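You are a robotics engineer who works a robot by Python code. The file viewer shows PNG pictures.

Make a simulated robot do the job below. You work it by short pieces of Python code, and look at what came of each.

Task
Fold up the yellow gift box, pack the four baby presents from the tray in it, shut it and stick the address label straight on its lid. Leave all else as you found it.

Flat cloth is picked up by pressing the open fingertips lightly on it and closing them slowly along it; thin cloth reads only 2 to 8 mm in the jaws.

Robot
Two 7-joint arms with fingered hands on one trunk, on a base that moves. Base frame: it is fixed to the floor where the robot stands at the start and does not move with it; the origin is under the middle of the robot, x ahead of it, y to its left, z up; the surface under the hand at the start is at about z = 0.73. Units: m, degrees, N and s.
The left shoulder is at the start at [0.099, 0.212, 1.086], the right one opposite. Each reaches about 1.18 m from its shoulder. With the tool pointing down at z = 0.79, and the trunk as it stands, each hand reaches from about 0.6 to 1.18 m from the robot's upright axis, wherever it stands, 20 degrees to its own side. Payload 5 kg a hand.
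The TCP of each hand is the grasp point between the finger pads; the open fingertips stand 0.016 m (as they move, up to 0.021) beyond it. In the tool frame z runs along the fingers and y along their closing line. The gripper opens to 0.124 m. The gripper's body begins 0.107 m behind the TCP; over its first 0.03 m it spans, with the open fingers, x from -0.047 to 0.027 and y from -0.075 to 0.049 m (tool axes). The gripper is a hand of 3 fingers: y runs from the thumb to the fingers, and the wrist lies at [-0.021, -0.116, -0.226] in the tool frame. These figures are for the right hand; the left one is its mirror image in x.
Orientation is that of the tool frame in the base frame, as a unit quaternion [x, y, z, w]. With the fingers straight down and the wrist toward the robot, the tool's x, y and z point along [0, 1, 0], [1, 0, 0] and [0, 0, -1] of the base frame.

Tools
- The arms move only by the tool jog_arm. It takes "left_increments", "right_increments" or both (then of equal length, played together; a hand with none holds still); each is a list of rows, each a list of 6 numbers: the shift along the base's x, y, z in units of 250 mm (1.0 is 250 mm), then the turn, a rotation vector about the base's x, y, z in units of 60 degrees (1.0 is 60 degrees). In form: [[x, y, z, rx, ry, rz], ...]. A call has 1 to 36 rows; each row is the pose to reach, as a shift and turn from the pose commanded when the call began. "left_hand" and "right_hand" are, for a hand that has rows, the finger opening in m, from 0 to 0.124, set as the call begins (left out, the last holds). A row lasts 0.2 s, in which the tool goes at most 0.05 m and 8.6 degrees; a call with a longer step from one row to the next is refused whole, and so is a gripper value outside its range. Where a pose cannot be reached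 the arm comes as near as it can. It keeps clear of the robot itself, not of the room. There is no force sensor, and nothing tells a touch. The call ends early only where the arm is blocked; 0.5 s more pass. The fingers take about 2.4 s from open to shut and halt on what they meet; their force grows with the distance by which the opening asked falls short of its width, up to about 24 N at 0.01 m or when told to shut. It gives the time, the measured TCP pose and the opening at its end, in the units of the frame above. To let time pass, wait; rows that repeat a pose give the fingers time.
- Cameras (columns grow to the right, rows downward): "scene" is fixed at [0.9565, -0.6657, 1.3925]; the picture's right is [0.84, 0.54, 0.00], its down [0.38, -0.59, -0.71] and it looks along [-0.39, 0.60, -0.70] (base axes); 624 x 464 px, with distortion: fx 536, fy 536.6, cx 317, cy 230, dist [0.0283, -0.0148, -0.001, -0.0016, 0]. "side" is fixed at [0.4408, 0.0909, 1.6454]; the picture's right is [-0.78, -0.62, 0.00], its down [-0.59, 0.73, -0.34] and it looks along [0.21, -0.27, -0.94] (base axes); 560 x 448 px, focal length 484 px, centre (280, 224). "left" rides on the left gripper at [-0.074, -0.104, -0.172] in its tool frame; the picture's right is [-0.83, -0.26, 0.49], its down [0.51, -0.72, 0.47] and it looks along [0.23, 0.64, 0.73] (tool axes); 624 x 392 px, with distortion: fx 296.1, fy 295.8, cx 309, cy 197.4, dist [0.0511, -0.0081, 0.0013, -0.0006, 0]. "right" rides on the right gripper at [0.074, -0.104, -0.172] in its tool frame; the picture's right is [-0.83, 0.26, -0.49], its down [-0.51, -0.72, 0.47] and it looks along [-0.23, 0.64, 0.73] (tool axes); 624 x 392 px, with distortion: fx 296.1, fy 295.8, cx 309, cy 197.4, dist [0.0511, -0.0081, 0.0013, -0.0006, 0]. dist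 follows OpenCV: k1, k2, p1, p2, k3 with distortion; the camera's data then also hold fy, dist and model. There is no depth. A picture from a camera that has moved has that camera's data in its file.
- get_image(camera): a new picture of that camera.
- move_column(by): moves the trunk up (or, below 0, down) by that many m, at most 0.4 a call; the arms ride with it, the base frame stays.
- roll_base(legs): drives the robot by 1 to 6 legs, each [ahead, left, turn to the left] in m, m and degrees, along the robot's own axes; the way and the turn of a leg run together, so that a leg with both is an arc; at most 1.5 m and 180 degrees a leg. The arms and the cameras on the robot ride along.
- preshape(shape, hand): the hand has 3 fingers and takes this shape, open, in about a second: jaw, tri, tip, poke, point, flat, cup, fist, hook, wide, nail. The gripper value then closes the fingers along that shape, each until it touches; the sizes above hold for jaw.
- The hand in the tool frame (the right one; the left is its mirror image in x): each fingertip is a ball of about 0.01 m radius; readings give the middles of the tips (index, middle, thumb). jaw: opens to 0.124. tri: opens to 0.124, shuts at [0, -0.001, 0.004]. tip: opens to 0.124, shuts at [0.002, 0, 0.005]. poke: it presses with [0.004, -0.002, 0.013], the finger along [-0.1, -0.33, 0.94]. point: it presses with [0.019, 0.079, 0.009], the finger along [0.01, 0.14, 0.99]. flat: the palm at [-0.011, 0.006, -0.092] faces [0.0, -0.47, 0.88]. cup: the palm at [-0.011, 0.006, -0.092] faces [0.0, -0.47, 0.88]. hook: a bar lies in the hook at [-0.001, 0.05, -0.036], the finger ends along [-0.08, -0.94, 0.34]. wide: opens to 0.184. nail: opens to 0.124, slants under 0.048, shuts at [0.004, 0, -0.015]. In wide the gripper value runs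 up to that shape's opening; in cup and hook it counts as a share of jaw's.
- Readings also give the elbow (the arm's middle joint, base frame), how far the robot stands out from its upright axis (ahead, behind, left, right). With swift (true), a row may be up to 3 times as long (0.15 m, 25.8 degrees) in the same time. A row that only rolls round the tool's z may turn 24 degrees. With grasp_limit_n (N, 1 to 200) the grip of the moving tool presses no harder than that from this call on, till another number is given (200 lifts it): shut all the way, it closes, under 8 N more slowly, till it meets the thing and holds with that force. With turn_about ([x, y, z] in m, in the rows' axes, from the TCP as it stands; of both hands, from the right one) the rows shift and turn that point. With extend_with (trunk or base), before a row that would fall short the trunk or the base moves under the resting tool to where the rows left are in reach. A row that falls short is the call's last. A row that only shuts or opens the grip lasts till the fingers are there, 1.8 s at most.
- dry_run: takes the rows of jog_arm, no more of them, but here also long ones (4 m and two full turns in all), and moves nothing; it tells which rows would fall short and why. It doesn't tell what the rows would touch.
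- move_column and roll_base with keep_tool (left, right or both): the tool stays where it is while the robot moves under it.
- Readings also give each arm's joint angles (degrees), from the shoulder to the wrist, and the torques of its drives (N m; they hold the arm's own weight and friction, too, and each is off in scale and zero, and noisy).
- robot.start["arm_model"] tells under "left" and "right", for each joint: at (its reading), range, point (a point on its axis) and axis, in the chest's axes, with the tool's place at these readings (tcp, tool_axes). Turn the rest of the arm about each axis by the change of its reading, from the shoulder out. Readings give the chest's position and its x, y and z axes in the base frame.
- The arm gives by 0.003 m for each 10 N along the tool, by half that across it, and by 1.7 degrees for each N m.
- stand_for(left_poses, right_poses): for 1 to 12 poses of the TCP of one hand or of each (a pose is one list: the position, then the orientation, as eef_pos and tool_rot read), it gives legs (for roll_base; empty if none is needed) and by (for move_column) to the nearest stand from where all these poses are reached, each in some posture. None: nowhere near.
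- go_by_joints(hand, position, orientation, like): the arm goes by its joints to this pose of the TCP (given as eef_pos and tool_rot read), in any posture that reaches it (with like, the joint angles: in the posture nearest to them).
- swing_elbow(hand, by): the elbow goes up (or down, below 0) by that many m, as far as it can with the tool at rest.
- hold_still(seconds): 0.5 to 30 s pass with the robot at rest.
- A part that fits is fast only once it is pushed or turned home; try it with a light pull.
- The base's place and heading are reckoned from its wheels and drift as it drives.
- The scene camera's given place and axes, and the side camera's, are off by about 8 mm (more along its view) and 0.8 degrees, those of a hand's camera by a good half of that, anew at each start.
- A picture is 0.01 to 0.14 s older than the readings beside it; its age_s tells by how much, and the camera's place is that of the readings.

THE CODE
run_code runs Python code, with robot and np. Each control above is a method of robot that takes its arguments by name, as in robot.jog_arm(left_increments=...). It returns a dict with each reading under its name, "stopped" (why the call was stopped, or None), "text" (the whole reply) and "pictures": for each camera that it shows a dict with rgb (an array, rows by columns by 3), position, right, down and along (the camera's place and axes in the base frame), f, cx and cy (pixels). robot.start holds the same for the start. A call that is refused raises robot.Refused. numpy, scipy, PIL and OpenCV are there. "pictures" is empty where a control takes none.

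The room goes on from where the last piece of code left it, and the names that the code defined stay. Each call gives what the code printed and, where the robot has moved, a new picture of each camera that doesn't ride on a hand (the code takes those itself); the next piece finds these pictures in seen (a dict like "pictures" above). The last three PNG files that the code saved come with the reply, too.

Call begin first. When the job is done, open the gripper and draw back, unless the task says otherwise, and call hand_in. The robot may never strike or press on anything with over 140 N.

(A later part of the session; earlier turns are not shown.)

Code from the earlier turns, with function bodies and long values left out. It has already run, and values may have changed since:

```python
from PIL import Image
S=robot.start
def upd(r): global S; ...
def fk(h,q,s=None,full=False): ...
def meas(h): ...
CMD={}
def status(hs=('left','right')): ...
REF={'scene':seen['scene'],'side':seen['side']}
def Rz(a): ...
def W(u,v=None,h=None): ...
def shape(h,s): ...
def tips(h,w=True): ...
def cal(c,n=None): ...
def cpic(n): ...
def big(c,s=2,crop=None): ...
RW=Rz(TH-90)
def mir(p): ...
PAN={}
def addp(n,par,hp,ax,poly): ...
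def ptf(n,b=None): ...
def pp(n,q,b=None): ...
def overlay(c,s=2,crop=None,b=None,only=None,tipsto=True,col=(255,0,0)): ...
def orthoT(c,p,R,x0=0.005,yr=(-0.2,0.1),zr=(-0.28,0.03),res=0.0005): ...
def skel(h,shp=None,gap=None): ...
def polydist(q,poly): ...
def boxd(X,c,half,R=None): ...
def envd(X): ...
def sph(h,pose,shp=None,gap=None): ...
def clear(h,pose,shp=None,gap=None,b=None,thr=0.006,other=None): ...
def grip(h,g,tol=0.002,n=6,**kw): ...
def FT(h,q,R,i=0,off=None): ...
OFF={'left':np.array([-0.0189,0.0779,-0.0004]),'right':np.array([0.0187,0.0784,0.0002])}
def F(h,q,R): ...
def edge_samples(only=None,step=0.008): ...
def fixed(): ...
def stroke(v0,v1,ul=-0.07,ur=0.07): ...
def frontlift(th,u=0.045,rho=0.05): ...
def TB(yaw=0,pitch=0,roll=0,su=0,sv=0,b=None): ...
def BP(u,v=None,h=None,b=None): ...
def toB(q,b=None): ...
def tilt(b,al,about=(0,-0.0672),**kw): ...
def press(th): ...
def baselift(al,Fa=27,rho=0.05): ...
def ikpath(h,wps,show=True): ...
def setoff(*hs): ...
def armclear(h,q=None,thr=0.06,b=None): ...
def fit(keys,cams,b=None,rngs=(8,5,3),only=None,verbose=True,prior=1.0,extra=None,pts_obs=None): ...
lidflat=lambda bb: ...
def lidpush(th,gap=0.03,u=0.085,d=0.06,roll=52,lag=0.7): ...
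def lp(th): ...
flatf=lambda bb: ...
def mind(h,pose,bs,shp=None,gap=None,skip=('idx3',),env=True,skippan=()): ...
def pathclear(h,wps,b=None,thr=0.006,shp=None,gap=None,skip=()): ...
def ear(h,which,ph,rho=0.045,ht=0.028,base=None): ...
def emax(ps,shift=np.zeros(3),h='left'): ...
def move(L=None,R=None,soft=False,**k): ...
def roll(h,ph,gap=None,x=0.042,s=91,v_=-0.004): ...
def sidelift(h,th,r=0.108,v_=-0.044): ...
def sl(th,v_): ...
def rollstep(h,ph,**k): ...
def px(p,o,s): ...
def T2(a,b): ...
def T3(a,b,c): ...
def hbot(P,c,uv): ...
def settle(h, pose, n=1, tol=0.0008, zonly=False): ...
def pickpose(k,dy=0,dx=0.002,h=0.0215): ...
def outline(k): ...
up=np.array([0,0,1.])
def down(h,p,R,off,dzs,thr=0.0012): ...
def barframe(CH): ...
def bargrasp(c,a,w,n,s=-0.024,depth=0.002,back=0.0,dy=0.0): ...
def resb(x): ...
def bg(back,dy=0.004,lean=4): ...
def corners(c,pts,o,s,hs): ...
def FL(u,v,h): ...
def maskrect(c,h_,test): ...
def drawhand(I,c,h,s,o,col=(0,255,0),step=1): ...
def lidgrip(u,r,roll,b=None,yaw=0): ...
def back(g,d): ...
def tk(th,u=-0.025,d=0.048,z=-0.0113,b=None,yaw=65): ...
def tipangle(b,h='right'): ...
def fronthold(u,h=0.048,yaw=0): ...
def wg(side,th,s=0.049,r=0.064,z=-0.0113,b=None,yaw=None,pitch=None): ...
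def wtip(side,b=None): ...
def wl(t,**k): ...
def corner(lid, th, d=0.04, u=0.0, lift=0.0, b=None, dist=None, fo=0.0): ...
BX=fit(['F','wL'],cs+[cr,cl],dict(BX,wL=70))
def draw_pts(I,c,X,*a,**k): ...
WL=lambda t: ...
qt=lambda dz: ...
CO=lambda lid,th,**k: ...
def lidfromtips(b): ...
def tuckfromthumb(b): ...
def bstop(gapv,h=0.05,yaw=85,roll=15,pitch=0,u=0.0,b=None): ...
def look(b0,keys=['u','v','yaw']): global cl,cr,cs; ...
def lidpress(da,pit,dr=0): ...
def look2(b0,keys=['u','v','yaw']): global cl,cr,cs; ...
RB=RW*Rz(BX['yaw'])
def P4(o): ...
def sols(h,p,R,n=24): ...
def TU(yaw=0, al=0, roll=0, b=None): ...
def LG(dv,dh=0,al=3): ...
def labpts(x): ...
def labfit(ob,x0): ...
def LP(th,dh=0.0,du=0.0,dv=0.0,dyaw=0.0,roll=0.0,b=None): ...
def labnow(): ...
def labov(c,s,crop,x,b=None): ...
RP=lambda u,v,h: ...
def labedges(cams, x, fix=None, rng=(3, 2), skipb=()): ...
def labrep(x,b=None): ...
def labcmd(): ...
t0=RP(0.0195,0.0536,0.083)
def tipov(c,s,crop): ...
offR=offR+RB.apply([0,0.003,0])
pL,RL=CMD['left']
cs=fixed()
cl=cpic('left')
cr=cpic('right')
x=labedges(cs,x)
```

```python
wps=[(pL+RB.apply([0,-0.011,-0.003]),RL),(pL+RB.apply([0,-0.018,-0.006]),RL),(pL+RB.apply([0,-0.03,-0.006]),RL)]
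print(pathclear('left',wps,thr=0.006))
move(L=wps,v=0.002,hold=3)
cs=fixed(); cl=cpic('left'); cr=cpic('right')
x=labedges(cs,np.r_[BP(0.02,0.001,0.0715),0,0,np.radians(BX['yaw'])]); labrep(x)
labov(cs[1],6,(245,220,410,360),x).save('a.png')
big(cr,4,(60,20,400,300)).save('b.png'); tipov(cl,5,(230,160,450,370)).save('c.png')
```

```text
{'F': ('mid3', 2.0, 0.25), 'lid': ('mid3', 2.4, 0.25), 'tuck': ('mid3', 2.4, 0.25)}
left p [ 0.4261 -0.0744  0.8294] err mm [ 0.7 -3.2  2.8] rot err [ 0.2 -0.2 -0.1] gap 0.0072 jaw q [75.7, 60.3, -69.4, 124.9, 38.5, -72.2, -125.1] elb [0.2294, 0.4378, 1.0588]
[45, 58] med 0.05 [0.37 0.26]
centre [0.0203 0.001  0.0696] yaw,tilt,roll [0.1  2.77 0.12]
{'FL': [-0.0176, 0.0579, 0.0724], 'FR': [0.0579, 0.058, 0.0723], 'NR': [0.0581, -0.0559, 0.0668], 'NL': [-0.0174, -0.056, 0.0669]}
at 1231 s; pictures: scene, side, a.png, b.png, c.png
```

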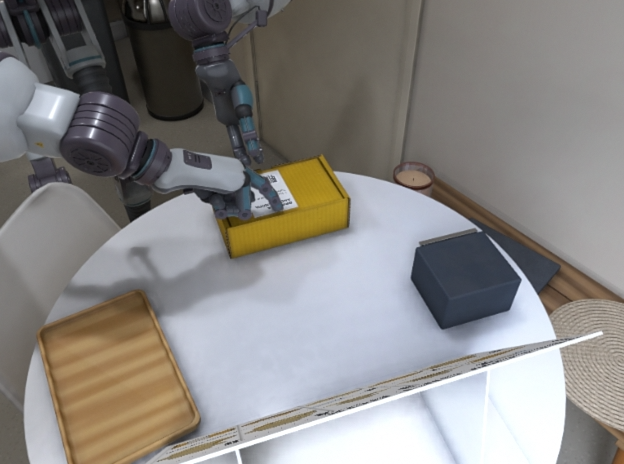

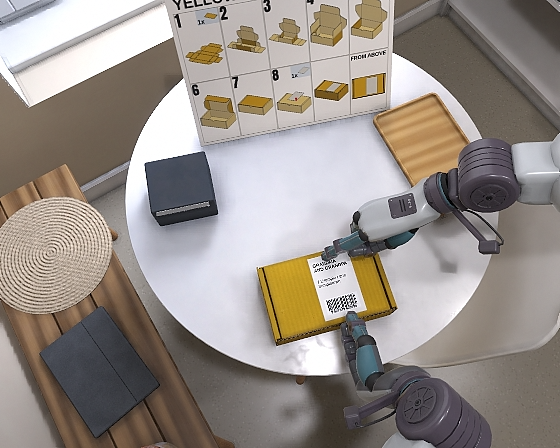

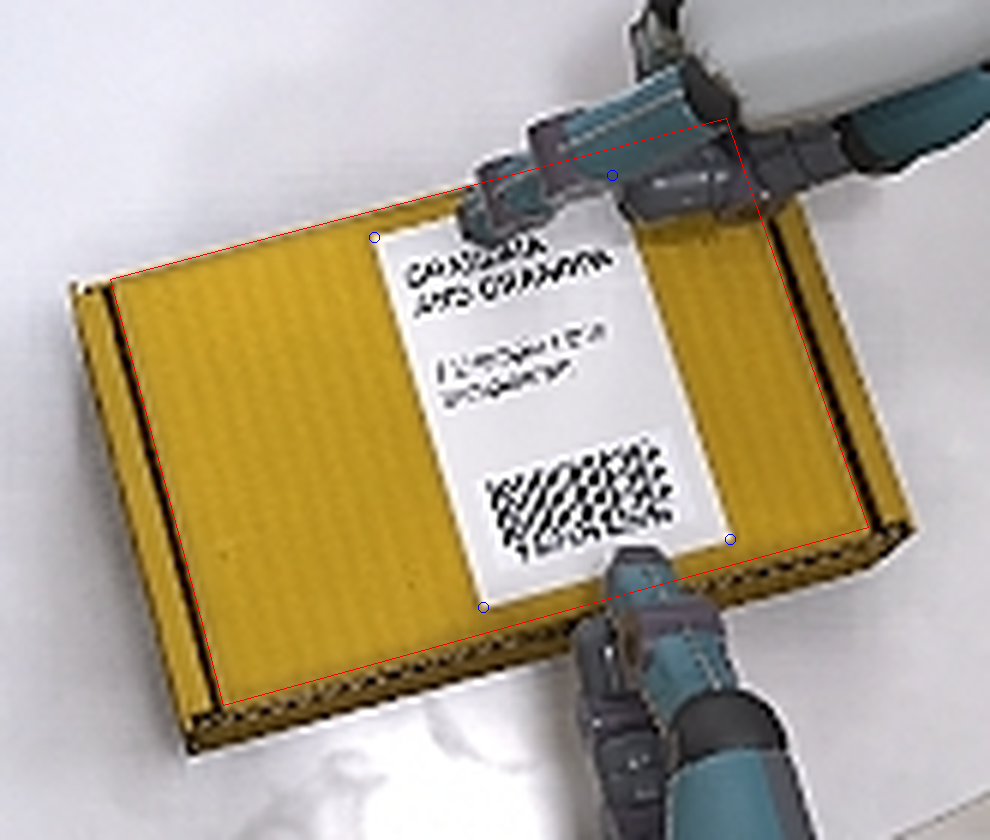

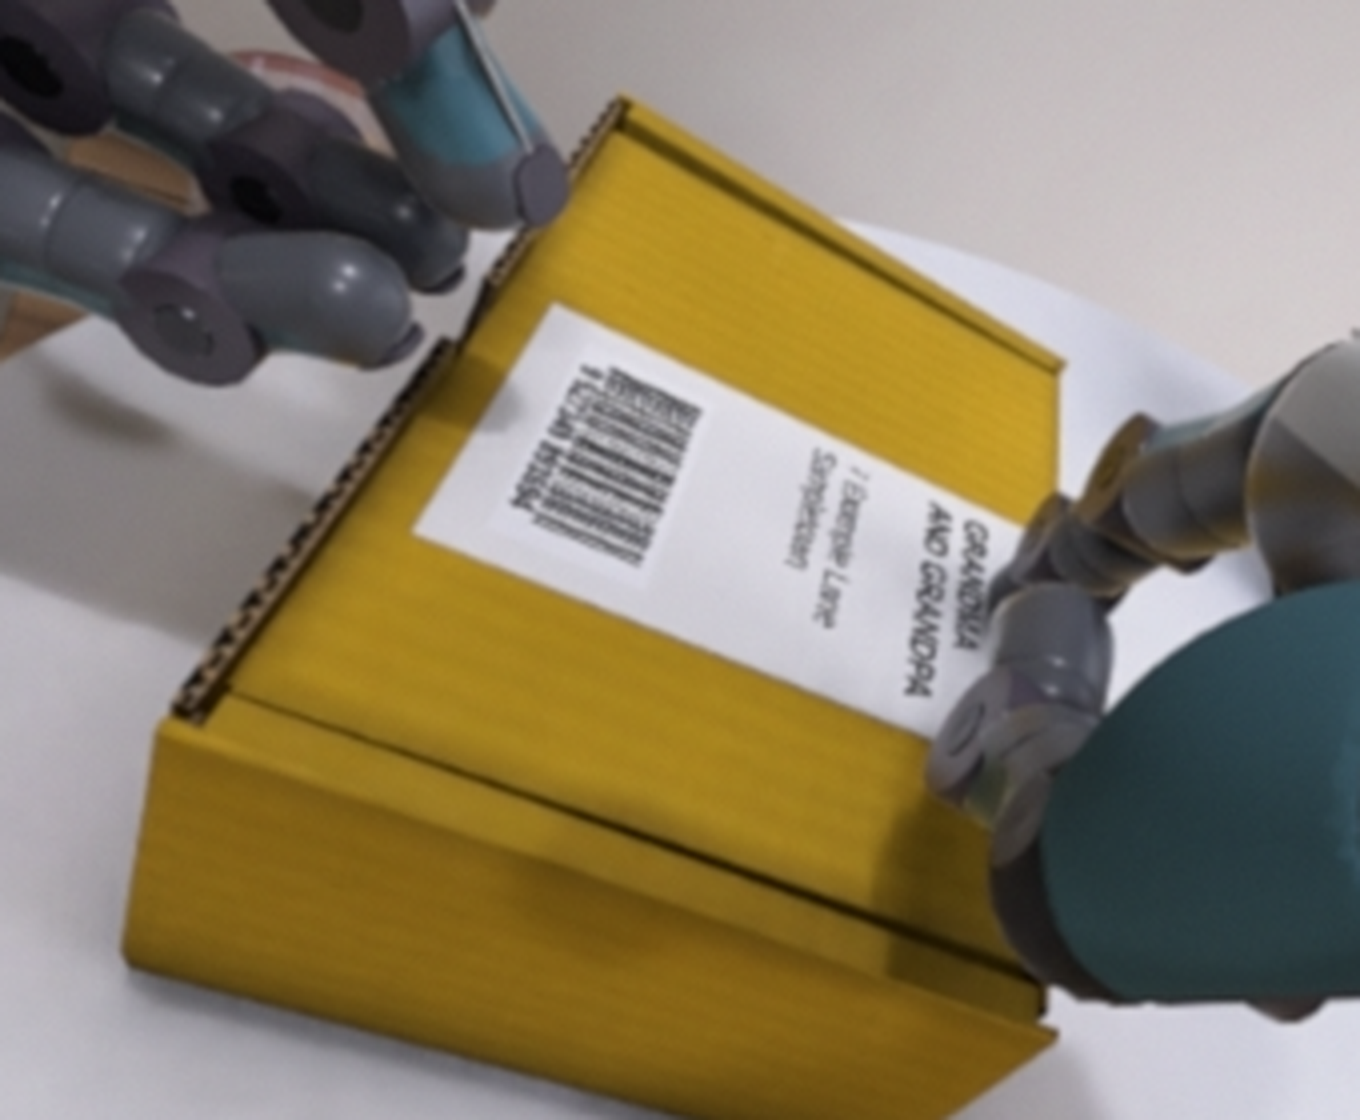

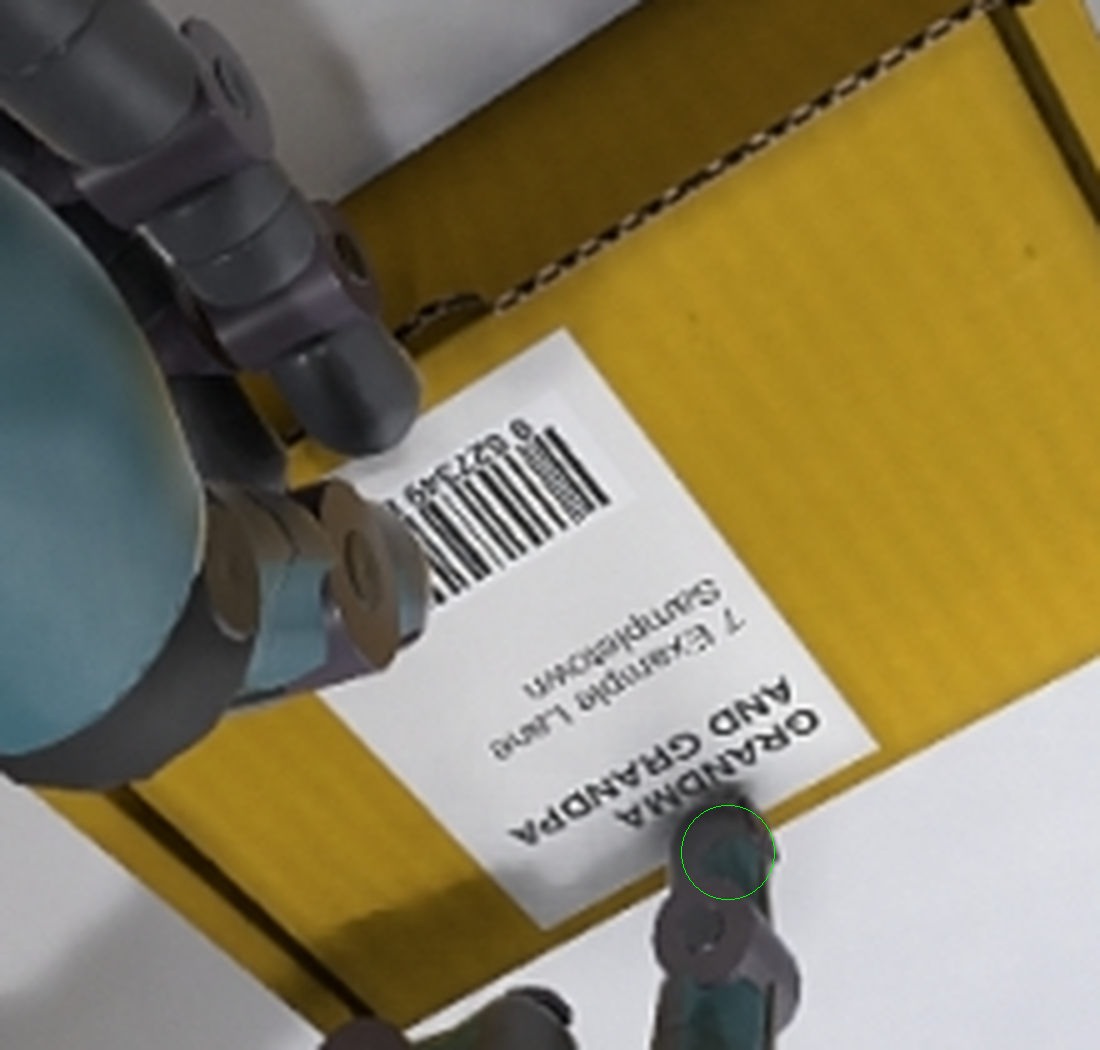

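```python
xlab=x.copy()
hs=lambda v: 0.0724-(0.058-v)*0.0484
wps=[(CMD['left'][0]+RB.apply([0,-0.02,0.02]),RL),(W(-0.2,-0.1,0.17),TU(0,15))]
print(pathclear('left',wps,thr=0.01),[emax(p)[0] for p in wps])
move(L=wps,v=0.015,w=3)
def press(u,v,depth=0.004,sec=1.5,first=False):
    t=RP(u,v,hs(v)+0.0086)
    if not first:
        move(R=[(t[0]+offR+up*0.012,t[1])],v=0.012,quiet=True)
        move(R=[(t[0]+offR+up*0.002,t[1])],v=0.004,quiet=True,hold=1)
    e0=(meas('right')[0]-CMD['right'][0])[2]
    move(R=[(t[0]+offR-up*depth,t[1])],v=0.002,quiet=True,hold=int(sec/0.2))
    e1=(meas('right')[0]-CMD['right'][0])[2]
    print((u,v),toB(tips('right')[0]).round(4),'z err',round(e0*1000,1),round(e1*1000,1),S['right_fingertips'][0])
    move(R=[(t[0]+offR+up*0.012,t[1])],v=0.004,quiet=True)
press(0.0195,0.0536,first=True)
press(0.02,0.0)
cs=fixed(); x=labedges(cs,x); labrep(x)
b=fit(['u','v','yaw'],cs,only=[n for n in PAN if n not in('tuck','wL','wR','lid')])
```

```text
{} [0.5, 0.563]
left p [0.5496 0.0652 0.9027] err mm [ 0.4 -1.7  2.7] rot err [ 0.1  0.2 -0.2] gap 0.0072 jaw q [75.6, 78.5, -63.2, 116.6, 55.1, -47.2, -144.5] elb [0.1683, 0.5354, 1.1554]
(0.0195, 0.0536) [0.02   0.0571 0.0778] z err 1.3 1.5 [0.0185, 0.0772, 0.0005]
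(0.02, 0.0) [0.0195 0.0021 0.0762] z err 1.8 2.8 [0.0192, 0.0786, 0.001]
[64, 81] med 0.06 [0.32 0.22]
centre [0.0201 0.0011 0.0695] yaw,tilt,roll [ 0.05  2.06 -0.18]
{'FL': [-0.0177, 0.058, 0.0714], 'FR': [0.0578, 0.0581, 0.0717], 'NR': [0.0579, -0.0559, 0.0676], 'NL': [-0.0176, -0.0559, 0.0673]}
{'u': -0.0369, 'v': -0.037, 'yaw': 2.6} [125, 143] med 0.17
at 1244 s; pictures: scene, side
```

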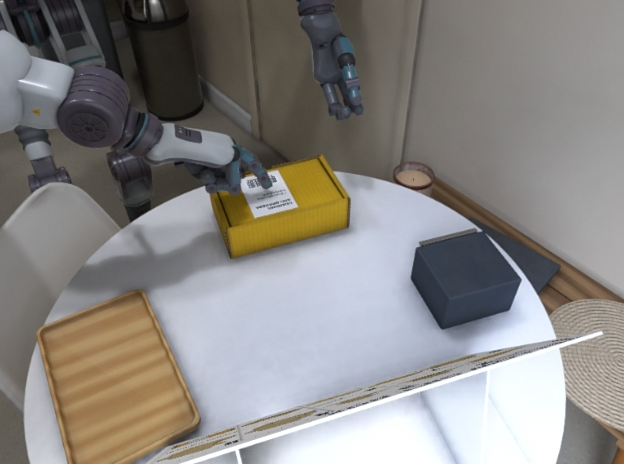

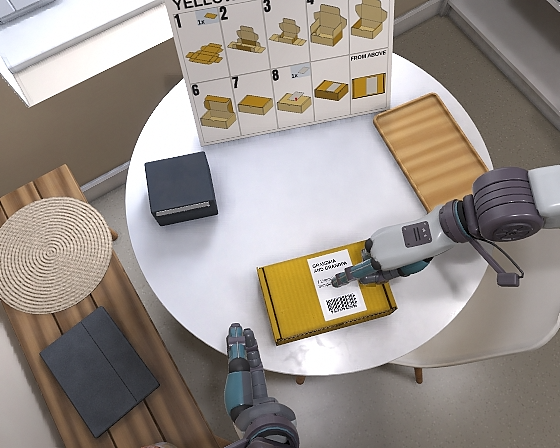

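```python
def press(u,v,need=0.0025,sec=1.2,dmax=0.0095,d0=0.003):
    t=RP(u,v,hs(v)+0.0086)
    move(R=[(t[0]+offR+up*0.012,t[1])],v=0.012,quiet=True)
    move(R=[(t[0]+offR+up*0.003,t[1])],v=0.004,quiet=True,hold=1)
    e0=(meas('right')[0]-CMD['right'][0])[2]; log=[]
    tq0=np.array(S[[k for k in S if k.startswith('right') and 'torque' in k][0]])
    d=d0
    while True:
        move(R=[(t[0]+offR-up*d,t[1])],v=0.002,quiet=True,hold=1)
        e1=(meas('right')[0]-CMD['right'][0])[2]; log.append((round(d*1000,1),round(float((e1-e0)*1000),1),round(float(toB(tips('right')[0])[2]-hs(v))*1000,1)))
        if e1-e0>need or d>=dmax: break
        d+=0.0015
    move(R=[CMD['right']],quiet=True,hold=int(sec/0.2))
    tq=np.array(S[[k for k in S if k.startswith('right') and 'torque' in k][0]])
    print((u,v),'e0',round(e0*1000,1),log,(tq-tq0).round(1))
    c=cpic('right')
    move(R=[(t[0]+offR+up*0.012,t[1])],v=0.004,quiet=True)
    return c
c=press(0.02,0.0)
cs=fixed(); x=labedges(cs,x); labrep(x)
big(c,3,(60,60,420,360)).save('a.png')
```

```text
(0.02, 0.0) e0 -1.3 [(3.0, 2.9, 7.5)] [-3.1 -0.7 -1.7  0.6 -0.  -0.7 -0.1]
[64, 81] med 0.06 [0.33 0.23]
centre [0.0201 0.0011 0.0695] yaw,tilt,roll [ 0.05  2.05 -0.18]
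{'FL': [-0.0177, 0.058, 0.0714], 'FR': [0.0578, 0.0581, 0.0716], 'NR': [0.0579, -0.0559, 0.0676], 'NL': [-0.0176, -0.0559, 0.0673]}
at 1248 s; pictures: scene, side, a.png
```

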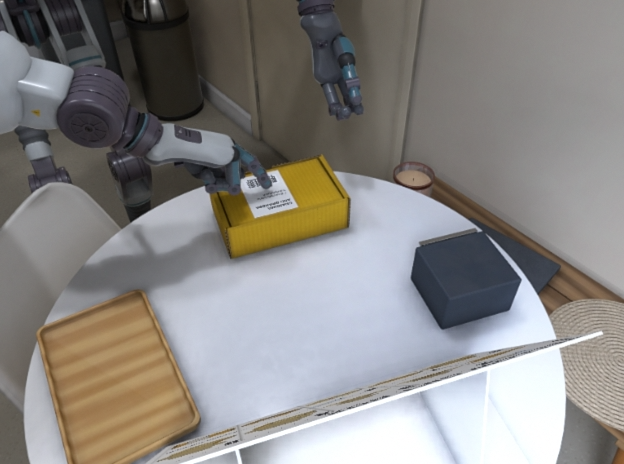

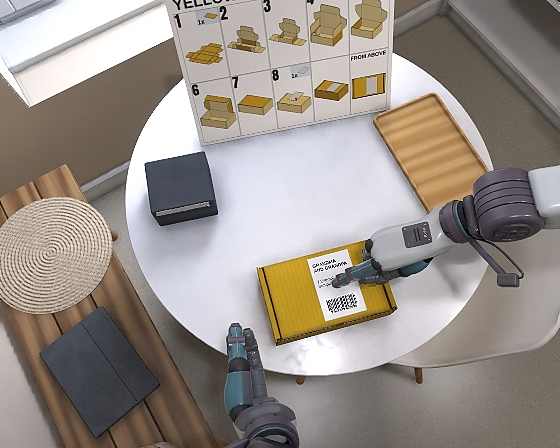

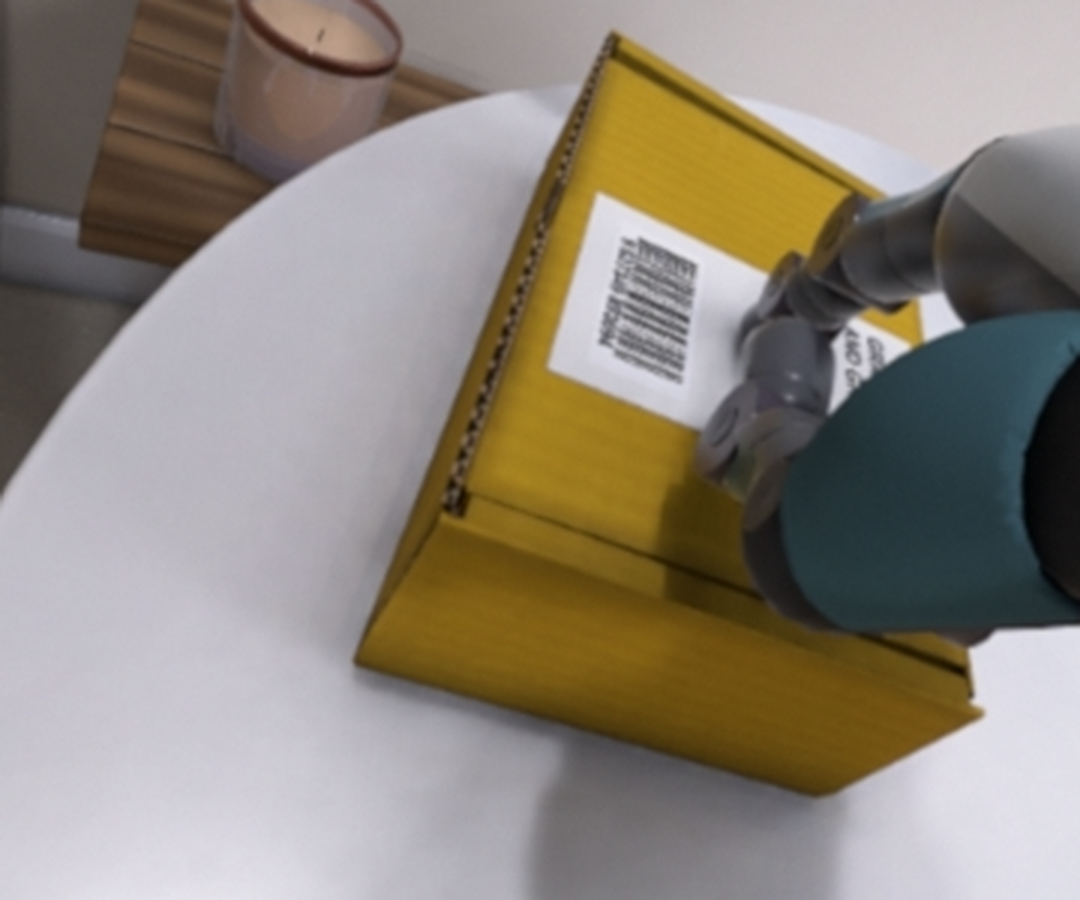

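```python
TQ=[k for k in S if k.startswith('right') and 'torque' in k][0]
def Jtip(h):
    q=np.array(S[h+'_joint angles'],float); J=[]
    def f(q):
        p_,R_=fk(h,q); return p_+R_@OFF[h]
    for i in range(7):
        dq=np.zeros(7);dq[i]=0.1; J.append((f(q+dq)-f(q-dq))/np.radians(0.2))
    return np.array(J)
def fz(tq0):
    J=Jtip('right'); d=np.array(S[TQ])-tq0
    return float(-(J[:,2]@d)/(J[:,2]@J[:,2]))
def press(u,v,need=8,sec=1.2,dmax=0.009,d0=0.0045):
    t=RP(u,v,hs(v)+0.0086)
    move(R=[(t[0]+offR+up*0.012,t[1])],v=0.012,quiet=True)
    move(R=[(t[0]+offR+up*0.003,t[1])],v=0.004,quiet=True,hold=1)
    log=[]; tq0=np.array(S[TQ]); d=d0
    while True:
        move(R=[(t[0]+offR-up*d,t[1])],v=0.002,quiet=True,hold=1)
        e1=(meas('right')[0]-CMD['right'][0])[2]; f=fz(tq0); log.append((round(d*1000,1),round(float(e1*1000),1),round(f,1)))
        if f>need or d>=dmax: break
        d+=0.0015
    move(R=[CMD['right']],quiet=True,hold=int(sec/0.2))
    print((u,v),log,'tip',toB(tips('right')[0]).round(4))
    c=cpic('right')
    move(R=[(t[0]+offR+up*0.012,t[1])],v=0.004,quiet=True)
    return c
c=press(0.02,0.0)
cs=fixed(); x=labedges(cs,x); labrep(x)
big(c,3,(60,60,420,360)).save('a.png')
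```

```text
(0.02, 0.0) [(4.5, 3.2, 4.7), (6.0, 4.2, 4.8), (7.5, 4.3, 6.8), (9.0, 5.1, 8.3)] tip [0.0202 0.002  0.0754]
[64, 81] med 0.05 [0.32 0.22]
centre [0.0201 0.0011 0.0695] yaw,tilt,roll [ 0.05  2.03 -0.22]
{'FL': [-0.0177, 0.058, 0.0714], 'FR': [0.0578, 0.0581, 0.0716], 'NR': [0.0579, -0.0559, 0.0676], 'NL': [-0.0176, -0.0559, 0.0673]}
at 1256 s; pictures: scene, side, a.png
```

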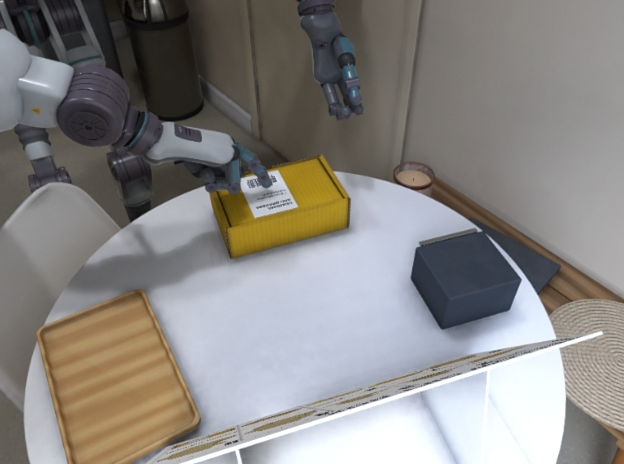

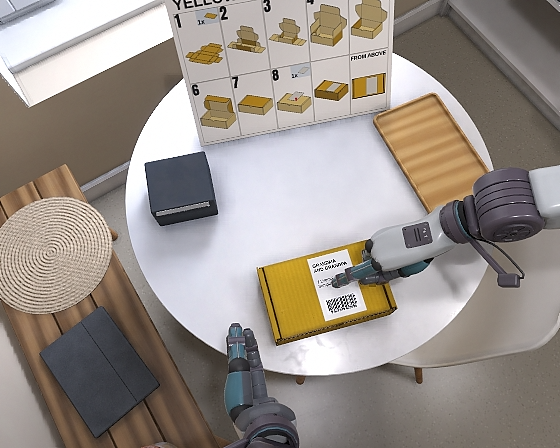

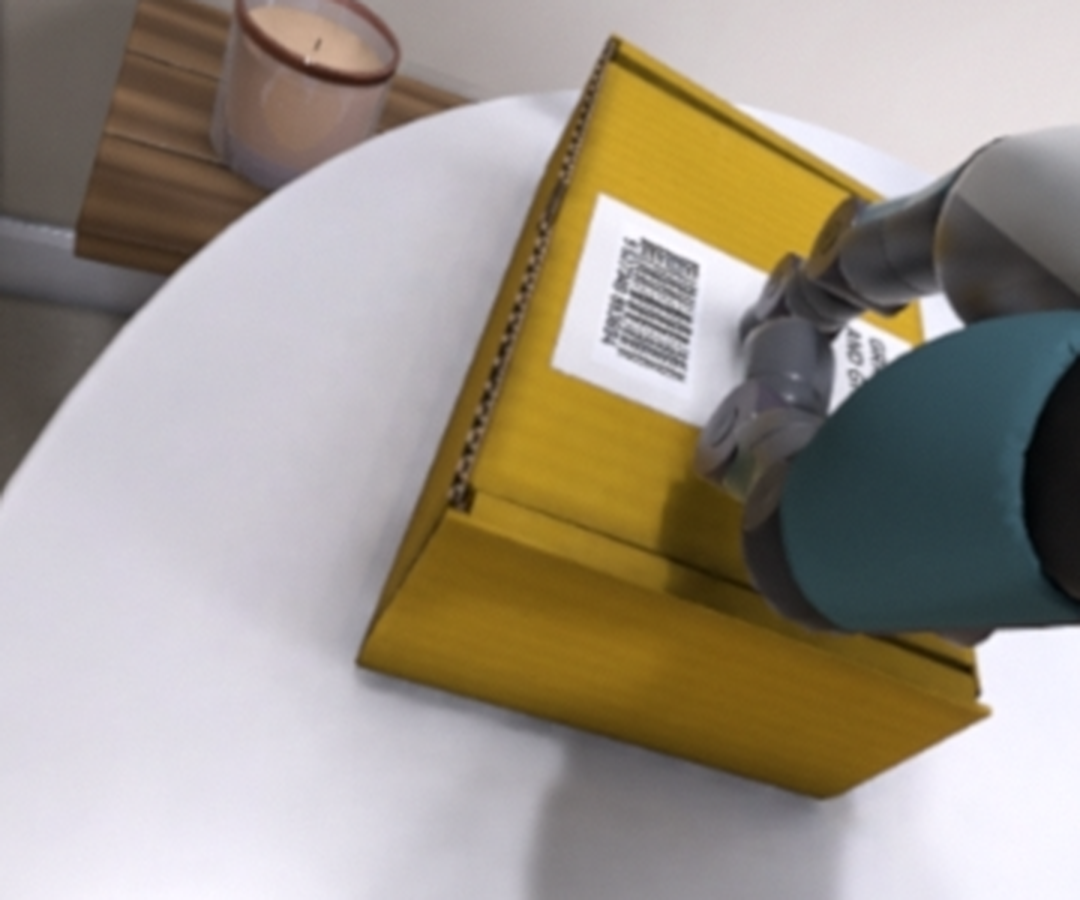

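```python
for u,v in [(-0.005,0.045),(0.02,0.045),(0.045,0.045),(0.045,0.0),(0.045,-0.043),(0.02,-0.043),(-0.005,-0.043),(-0.005,0.0)]:
    c=press(u,v,d0=0.0075,dmax=0.009,sec=1.0)
cs=fixed(); x=labedges(cs,x); labrep(x)
b=fit(['u','v','yaw'],cs,only=[n for n in PAN if n not in('tuck','wL','wR','lid')])
big(c,3,(60,60,420,360)).save('a.png')
```

```text
(-0.005, 0.045) [(7.5, 3.1, 5.4), (9.0, 4.7, 6.4)] tip [-0.0061  0.0483  0.0762]
(0.02, 0.045) [(7.5, 4.9, 4.7), (9.0, 4.3, 6.7)] tip [0.0186 0.048  0.0774]
(0.045, 0.045) [(7.5, 3.6, 5.7), (9.0, 5.2, 7.4)] tip [0.0436 0.0473 0.0782]
(0.045, 0.0) [(7.5, 4.3, 6.3), (9.0, 5.4, 7.4)] tip [0.0457 0.0019 0.076 ]
(0.045, -0.043) [(7.5, 4.6, 8.8)] tip [ 0.0451 -0.0412  0.075 ]
(0.02, -0.043) [(7.5, 4.7, 5.7), (9.0, 5.4, 6.2)] tip [ 0.0195 -0.0408  0.076 ]
(-0.005, -0.043) [(7.5, 3.9, 6.3), (9.0, 5.0, 7.7)] tip [-0.0063 -0.041   0.0746]
(-0.005, 0.0) [(7.5, 4.1, 5.8), (9.0, 5.6, 7.4)] tip [-0.0068  0.0034  0.0758]
[50, 72] med 0.05 [0.31 0.25]
centre [0.0198 0.001  0.0698] yaw,tilt,roll [0.09 1.5  0.17]
{'FL': [-0.018, 0.0579, 0.0714], 'FR': [0.0575, 0.058, 0.0712], 'NR': [0.0577, -0.0559, 0.0682], 'NL': [-0.0178, -0.0561, 0.0684]}
{'u': -0.0371, 'v': -0.0371, 'yaw': 2.7} [130, 139] med 0.18
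at 1315 s; pictures: scene, side, a.png
```

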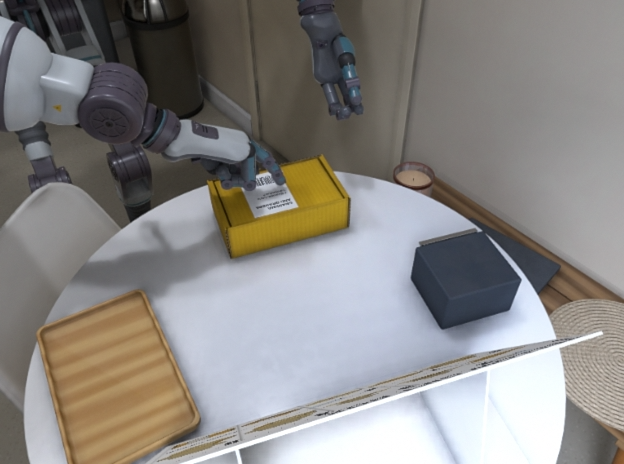

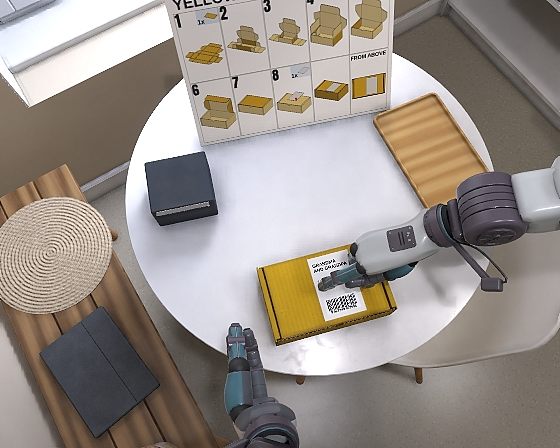

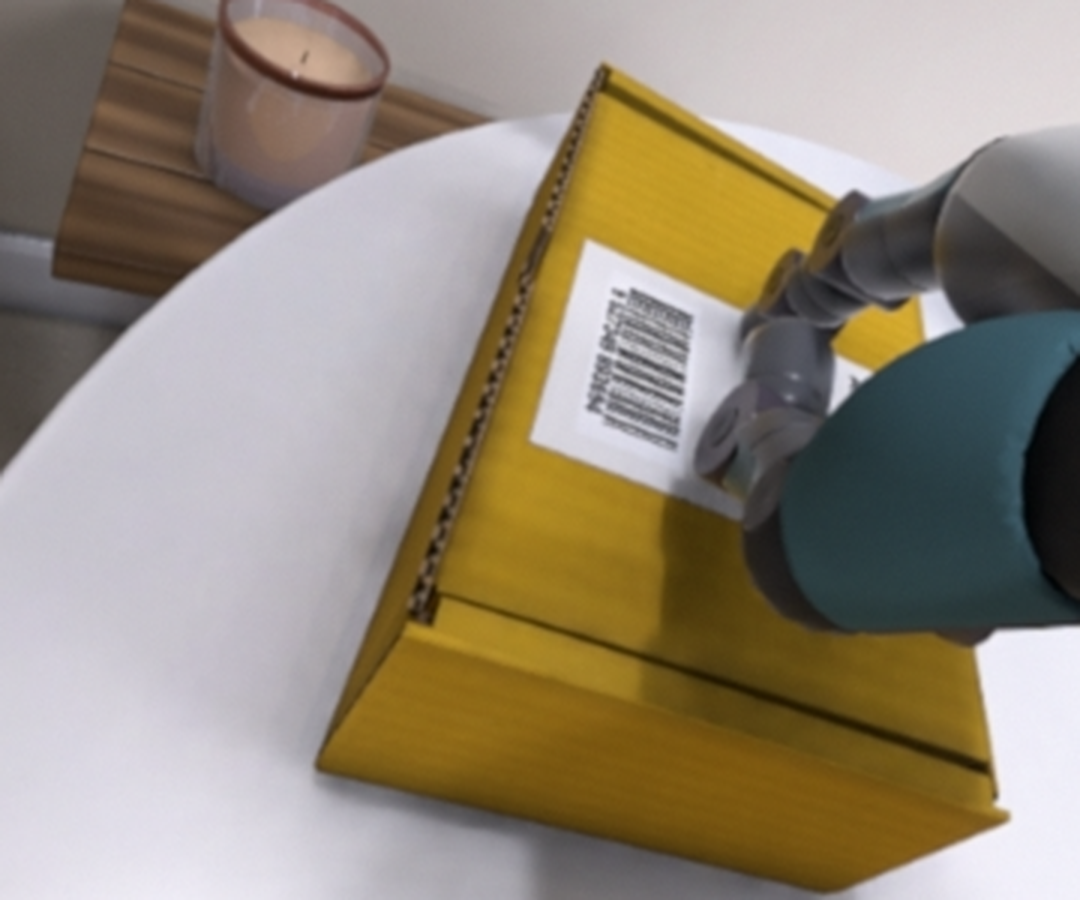

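```python
BX.update(b); RB=RW*Rz(BX['yaw'])
t=RP(0.02,0.0,hs(0)+0.0086)
move(R=[(t[0]+offR+up*0.012,t[1])],v=0.012,quiet=True)
move(R=[(t[0]+offR+up*0.003,t[1])],v=0.004,quiet=True,hold=1); tq0=np.array(S[TQ])
move(R=[(t[0]+offR-up*0.002,t[1])],v=0.002,quiet=True,hold=1); print(fz(tq0),toB(tips('right')[0]).round(4))
cs=fixed(); x=labedges(cs,x); b=fit(['u','v','yaw'],cs,only=[n for n in PAN if n not in('tuck','wL','wR','lid')]); labrep(x,b)
c1=cpic('right'); s1=cs
move(R=[(CMD['right'][0]+RB.apply([0.007,0,0]),t[1])],v=0.0015,quiet=True,hold=2); print(fz(tq0),toB(tips('right')[0]).round(4))
cs=fixed(); x=labedges(cs,x,rng=(5,3,2)); b=fit(['u','v','yaw'],cs,only=[n for n in PAN if n not in('tuck','wL','wR','lid')]); labrep(x,b)
c2=cpic('right')
Image.fromarray(np.hstack([np.array(big(s1[1],5,(245,220,410,360))),np.array(big(cs[1],5,(245,220,410,360)))])).save('a.png')
```

```text
1.8142467673305374 [0.0205 0.0044 0.0768]
[64, 81] med 0.05 [0.33 0.23]
{'u': -0.0372, 'v': -0.0371, 'yaw': 2.6} [125, 140] med 0.17
centre [0.0205 0.001  0.0694] yaw,tilt,roll [ 0.14  2.07 -0.23]
{'FL': [-0.0174, 0.0579, 0.0713], 'FR': [0.0581, 0.0581, 0.0716], 'NR': [0.0584, -0.0558, 0.0675], 'NL': [-0.0171, -0.056, 0.0672]}
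2.2711947715459435 [0.0264 0.002  0.0783]
[69, 83] med 0.05 [0.32 0.23]
{'u': -0.0372, 'v': -0.0371, 'yaw': 2.6} [125, 140] med 0.17
centre [0.0205 0.001  0.0695] yaw,tilt,roll [ 0.11  2.05 -0.14]
{'FL': [-0.0173, 0.0579, 0.0714], 'FR': [0.0582, 0.058, 0.0716], 'NR': [0.0584, -0.0559, 0.0675], 'NL': [-0.0171, -0.056, 0.0673]}
at 1319 s; pictures: scene, side, a.png
```

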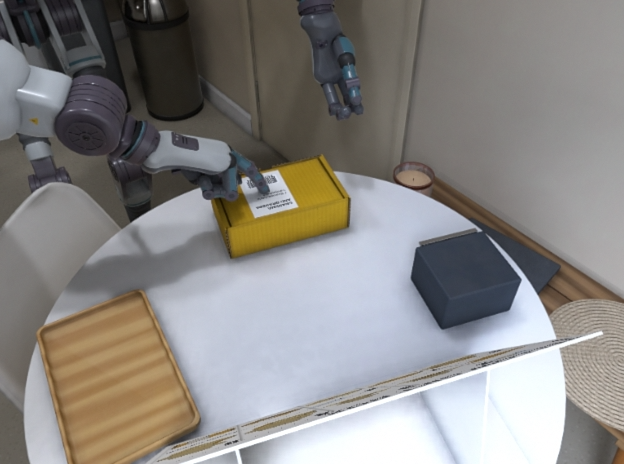

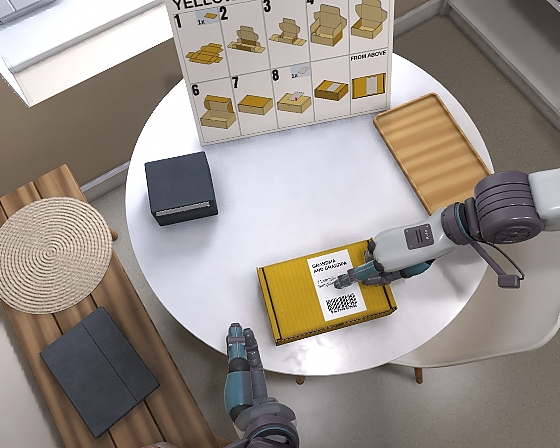

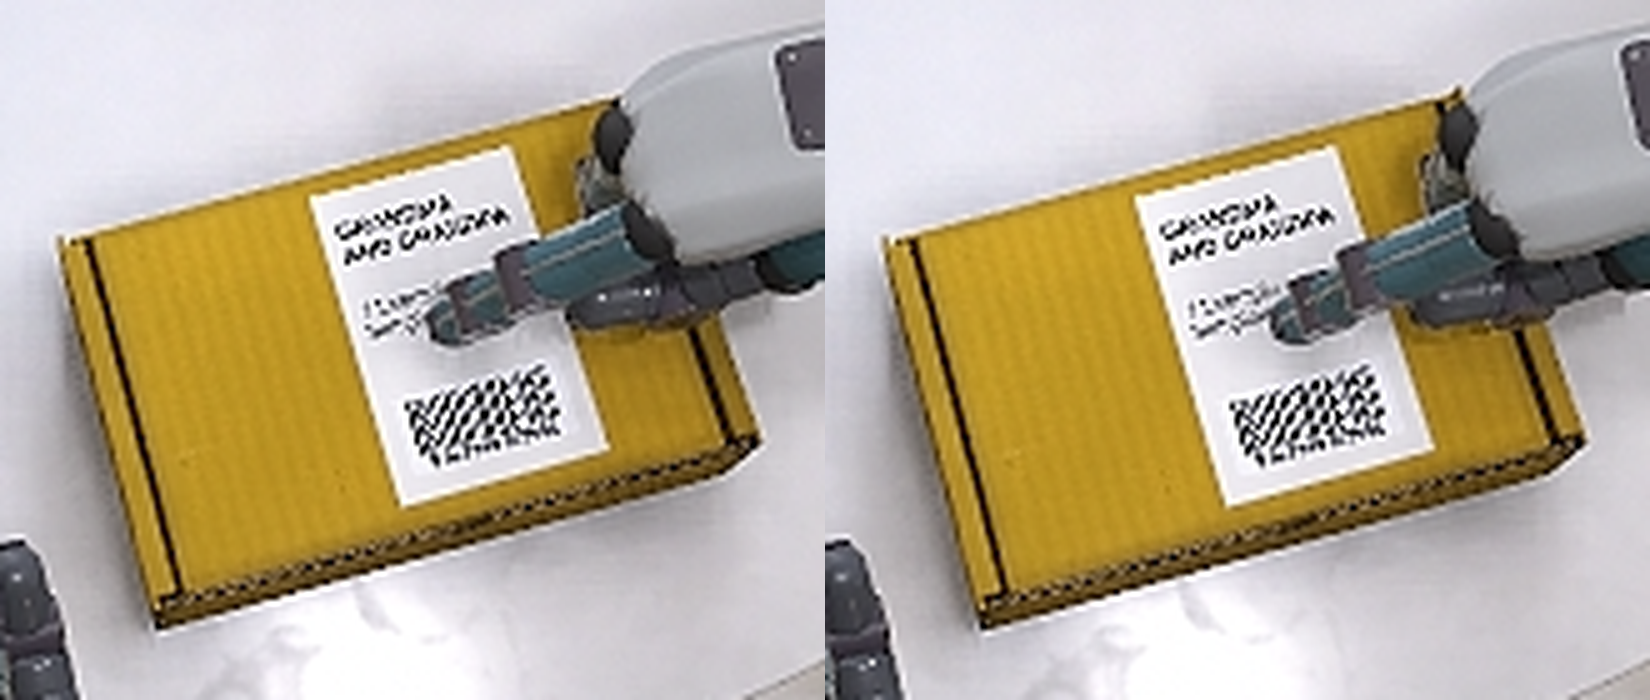

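```python
move(R=[(CMD['right'][0]+up*0.014,CMD['right'][1])],v=0.004,quiet=True)
c=press(0.02,0.0,need=12,sec=2.0,d0=0.009,dmax=0.0135)
move(R=[RP(0.02,0.0,0.13),RP(0.2,-0.05,0.2)],v=0.02)
cs=fixed(); x=labedges(cs,x); b=fit(['u','v','yaw'],cs,only=[n for n in PAN if n not in('tuck','wL','wR','lid')]); labrep(x,b)
big(c,3,(60,60,420,360)).save('a.png')
Image.fromarray(np.hstack([np.array(big(cs[0],5,(195,135,365,275))),np.array(big(cs[1],5,(245,220,410,360)))])).save('b.png')
```

```text
(0.02, 0.0) [(9.0, 5.1, 7.0), (10.5, 6.1, 10.2), (12.0, 6.7, 11.9), (13.5, 8.5, 13.9)] tip [0.0214 0.0013 0.0752]
right p [ 0.3024 -0.3008  0.9194] err mm [1.6 0.7 0.1] rot err [-0.2 -0.2  0.1] gap 0.1191 point q [124.4, 45.4, -110.7, 111.3, 96.3, -28.8, -11.2] elb [-0.1423, -0.6579, 1.2551]
[92, 92] med 0.06 [0.31 0.24]
{'u': -0.0362, 'v': -0.037, 'yaw': 2.7} [142, 167] med 0.22
centre [0.0201 0.001  0.0694] yaw,tilt,roll [-0.    2.13 -0.1 ]
{'FL': [-0.0176, 0.058, 0.0715], 'FR': [0.0579, 0.058, 0.0716], 'NR': [0.0579, -0.056, 0.0674], 'NL': [-0.0176, -0.056, 0.0673]}
at 1333 s; pictures: scene, side, a.png, b.png
```

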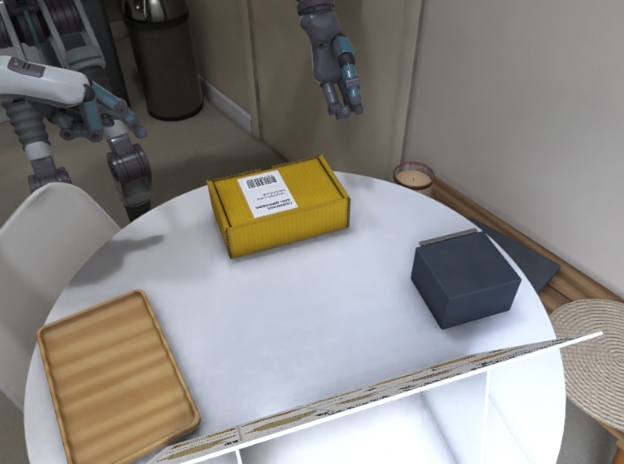

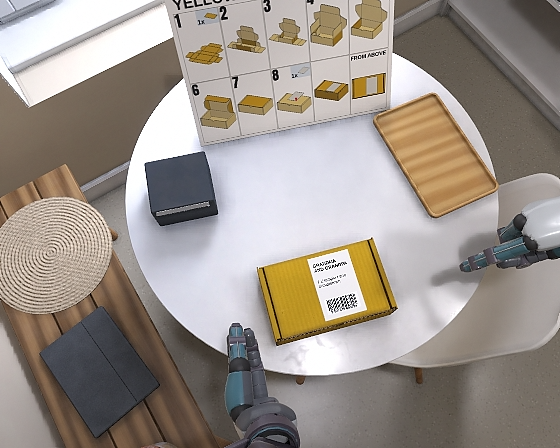

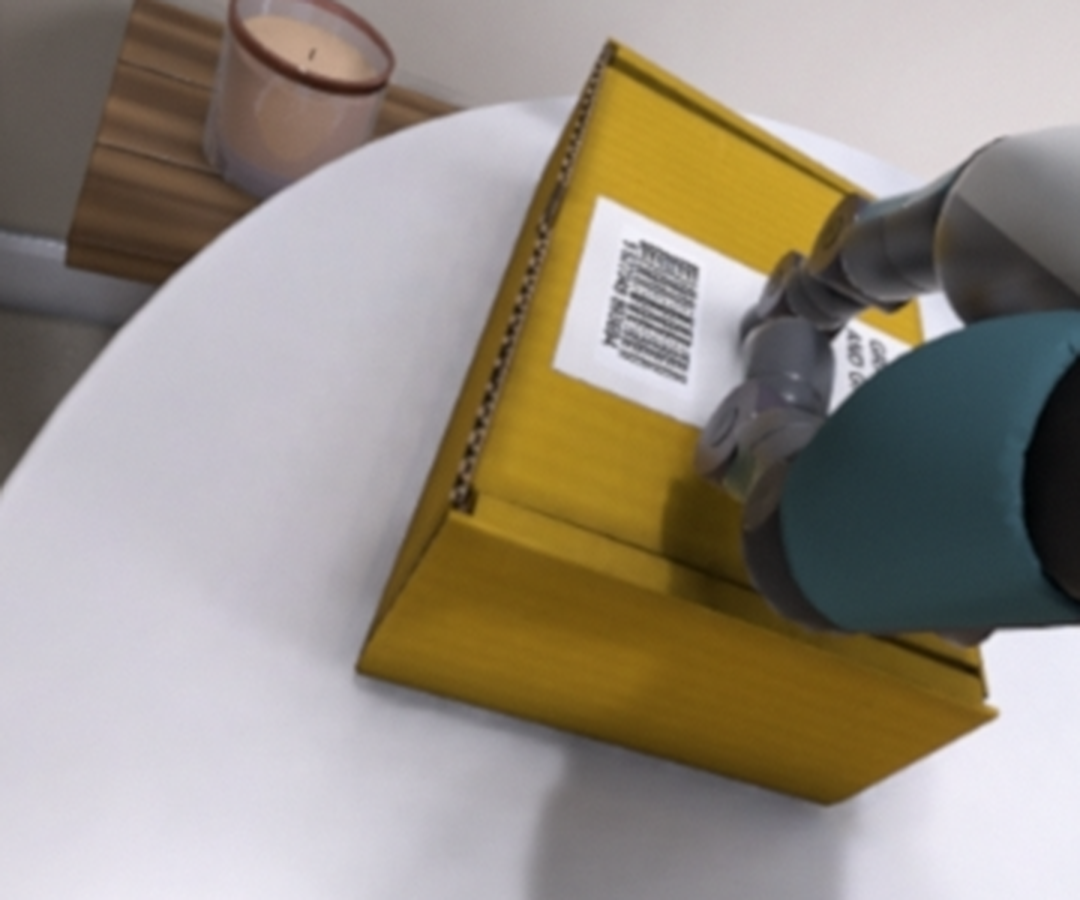

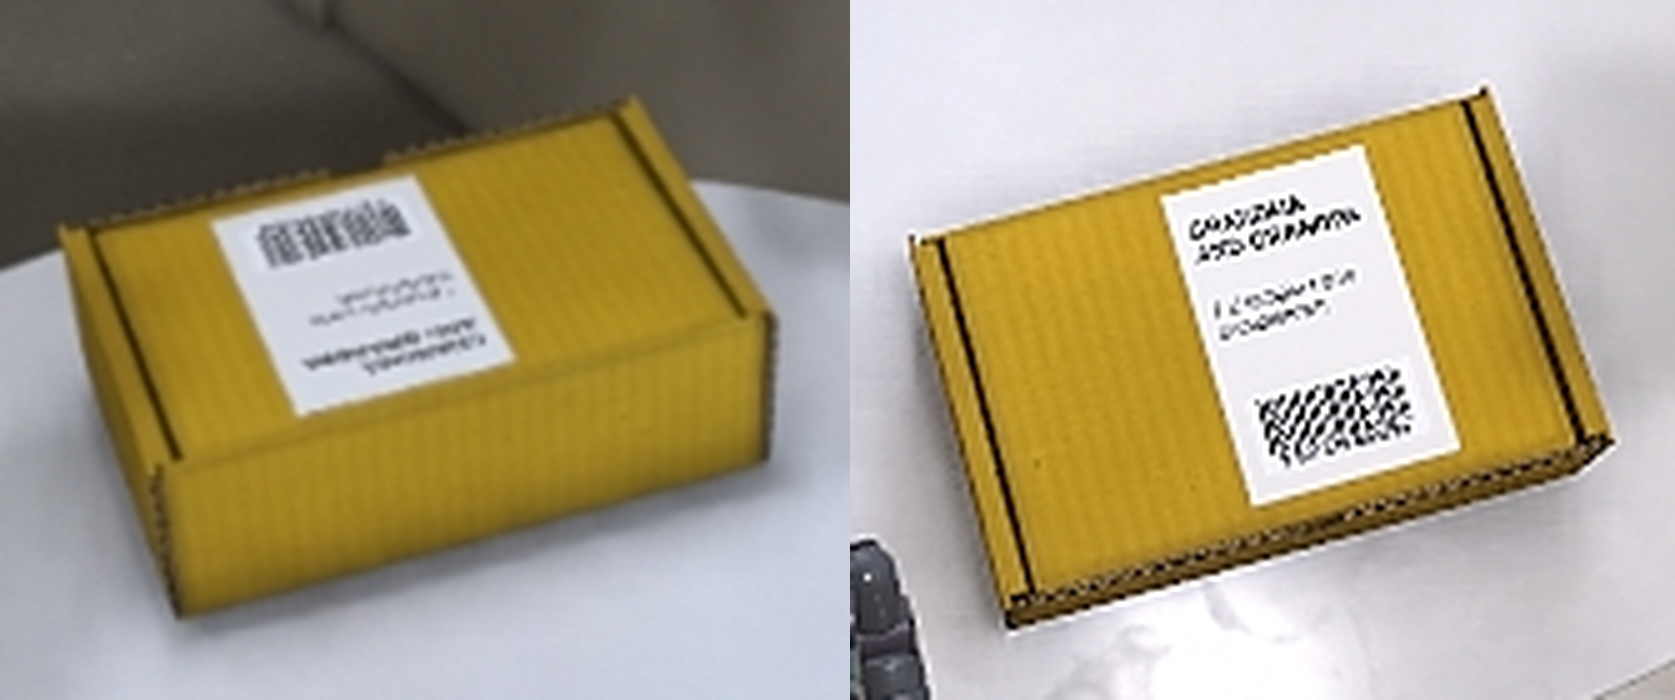

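```python
pLw=(W(-0.2,-0.1,0.28),TU(0,15)); print(emax(pLw)); ikpath('left',[pLw])
move(L=[pLw],R=[RP(0.24,-0.08,0.28)],v=0.02,grasp_limit_n=200)
shape('right','jaw'); grip('left',0.124); grip('right',0.124)
upd(robot.hold_still(seconds=30))
status()
print(clear('left',meas('left'),thr=0.1),clear('right',meas('right'),thr=0.1))
cs=fixed(); x=labedges(cs,x); b=fit(['u','v','yaw'],cs,only=[n for n in PAN if n not in('tuck','wL','wR','lid')]); labrep(x,b)
print(type(REF), list(REF) if isinstance(REF,dict) else len(REF))
R0_=[REF['scene'],REF['side']] if isinstance(REF,dict) else REF
g=lambda c: c['rgb'] if isinstance(c,dict) else np.array(c)
for i,n in enumerate('ab'):
    A,B_=g(R0_[i]),cs[i]['rgb']
    Image.fromarray(np.hstack([A,B_,(A//2+B_//2)])).save(n+'.png')
```

```text
(0.569, 0.522, 0.923)
   [  85.   82.  -60.  120.   66.  -56. -149.] 0.0 0.0 [-0.34 -0.7   0.46] {'wall': 0.067}
left p [0.5504 0.0648 1.0116] err mm [ 1.2 -2.1  1.6] rot err [0.2 0.3 0.1] gap 0.007 jaw q [82.4, 80.9, -57.8, 119.9, 65.4, -56.7, -148.6] elb [0.1619, 0.5434, 1.1857]
right p [ 0.2533 -0.3161  0.9999] err mm [0.1 0.7 0.6] rot err [-0.3 -0.   0. ] gap 0.1191 point q [129.7, 52.7, -107.7, 118.3, 100.6, -35.1, -11.5] elb [-0.1992, -0.6721, 1.2885]
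jaw 0.1135 [[0.008, 0.0717, 0.0037], [-0.015, 0.0667, 0.0048], [0.0029, -0.0629, 0.0058]] None
left gap 0.1174 [[-0.0095, 0.0696, 0.0048], [0.0156, 0.0715, 0.0051], [-0.0011, -0.072, 0.0017]]
right gap 0.1219 [[0.0095, 0.0705, 0.0039], [-0.0155, 0.0718, 0.0061], [-0.0003, -0.0722, 0.0019]]
left p [0.5505 0.0651 1.0113] err mm [ 1.3 -1.8  1.3] rot err [0.2 0.3 0.1] gap 0.1174 jaw q [82.4, 80.9, -57.8, 119.9, 65.4, -56.7, -148.6] elb [0.1619, 0.5434, 1.1857]
right p [ 0.2532 -0.3161  0.9999] err mm [0.  0.7 0.6] rot err [-0.3 -0.   0. ] gap 0.1219 jaw q [129.7, 52.7, -107.7, 118.3, 100.6, -35.1, -11.5] elb [-0.1992, -0.6721, 1.2885]
{} {}
[92, 92] med 0.06 [0.3  0.24]
{'u': -0.0362, 'v': -0.037, 'yaw': 2.7} [145, 166] med 0.23
centre [0.0201 0.001  0.0694] yaw,tilt,roll [-0.02  2.13 -0.1 ]
{'FL': [-0.0176, 0.058, 0.0715], 'FR': [0.0579, 0.0579, 0.0716], 'NR': [0.0578, -0.056, 0.0674], 'NL': [-0.0177, -0.0559, 0.0673]}
<class 'dict'> ['scene', 'side']
at 1372 s; pictures: scene, side, a.png, b.png
```

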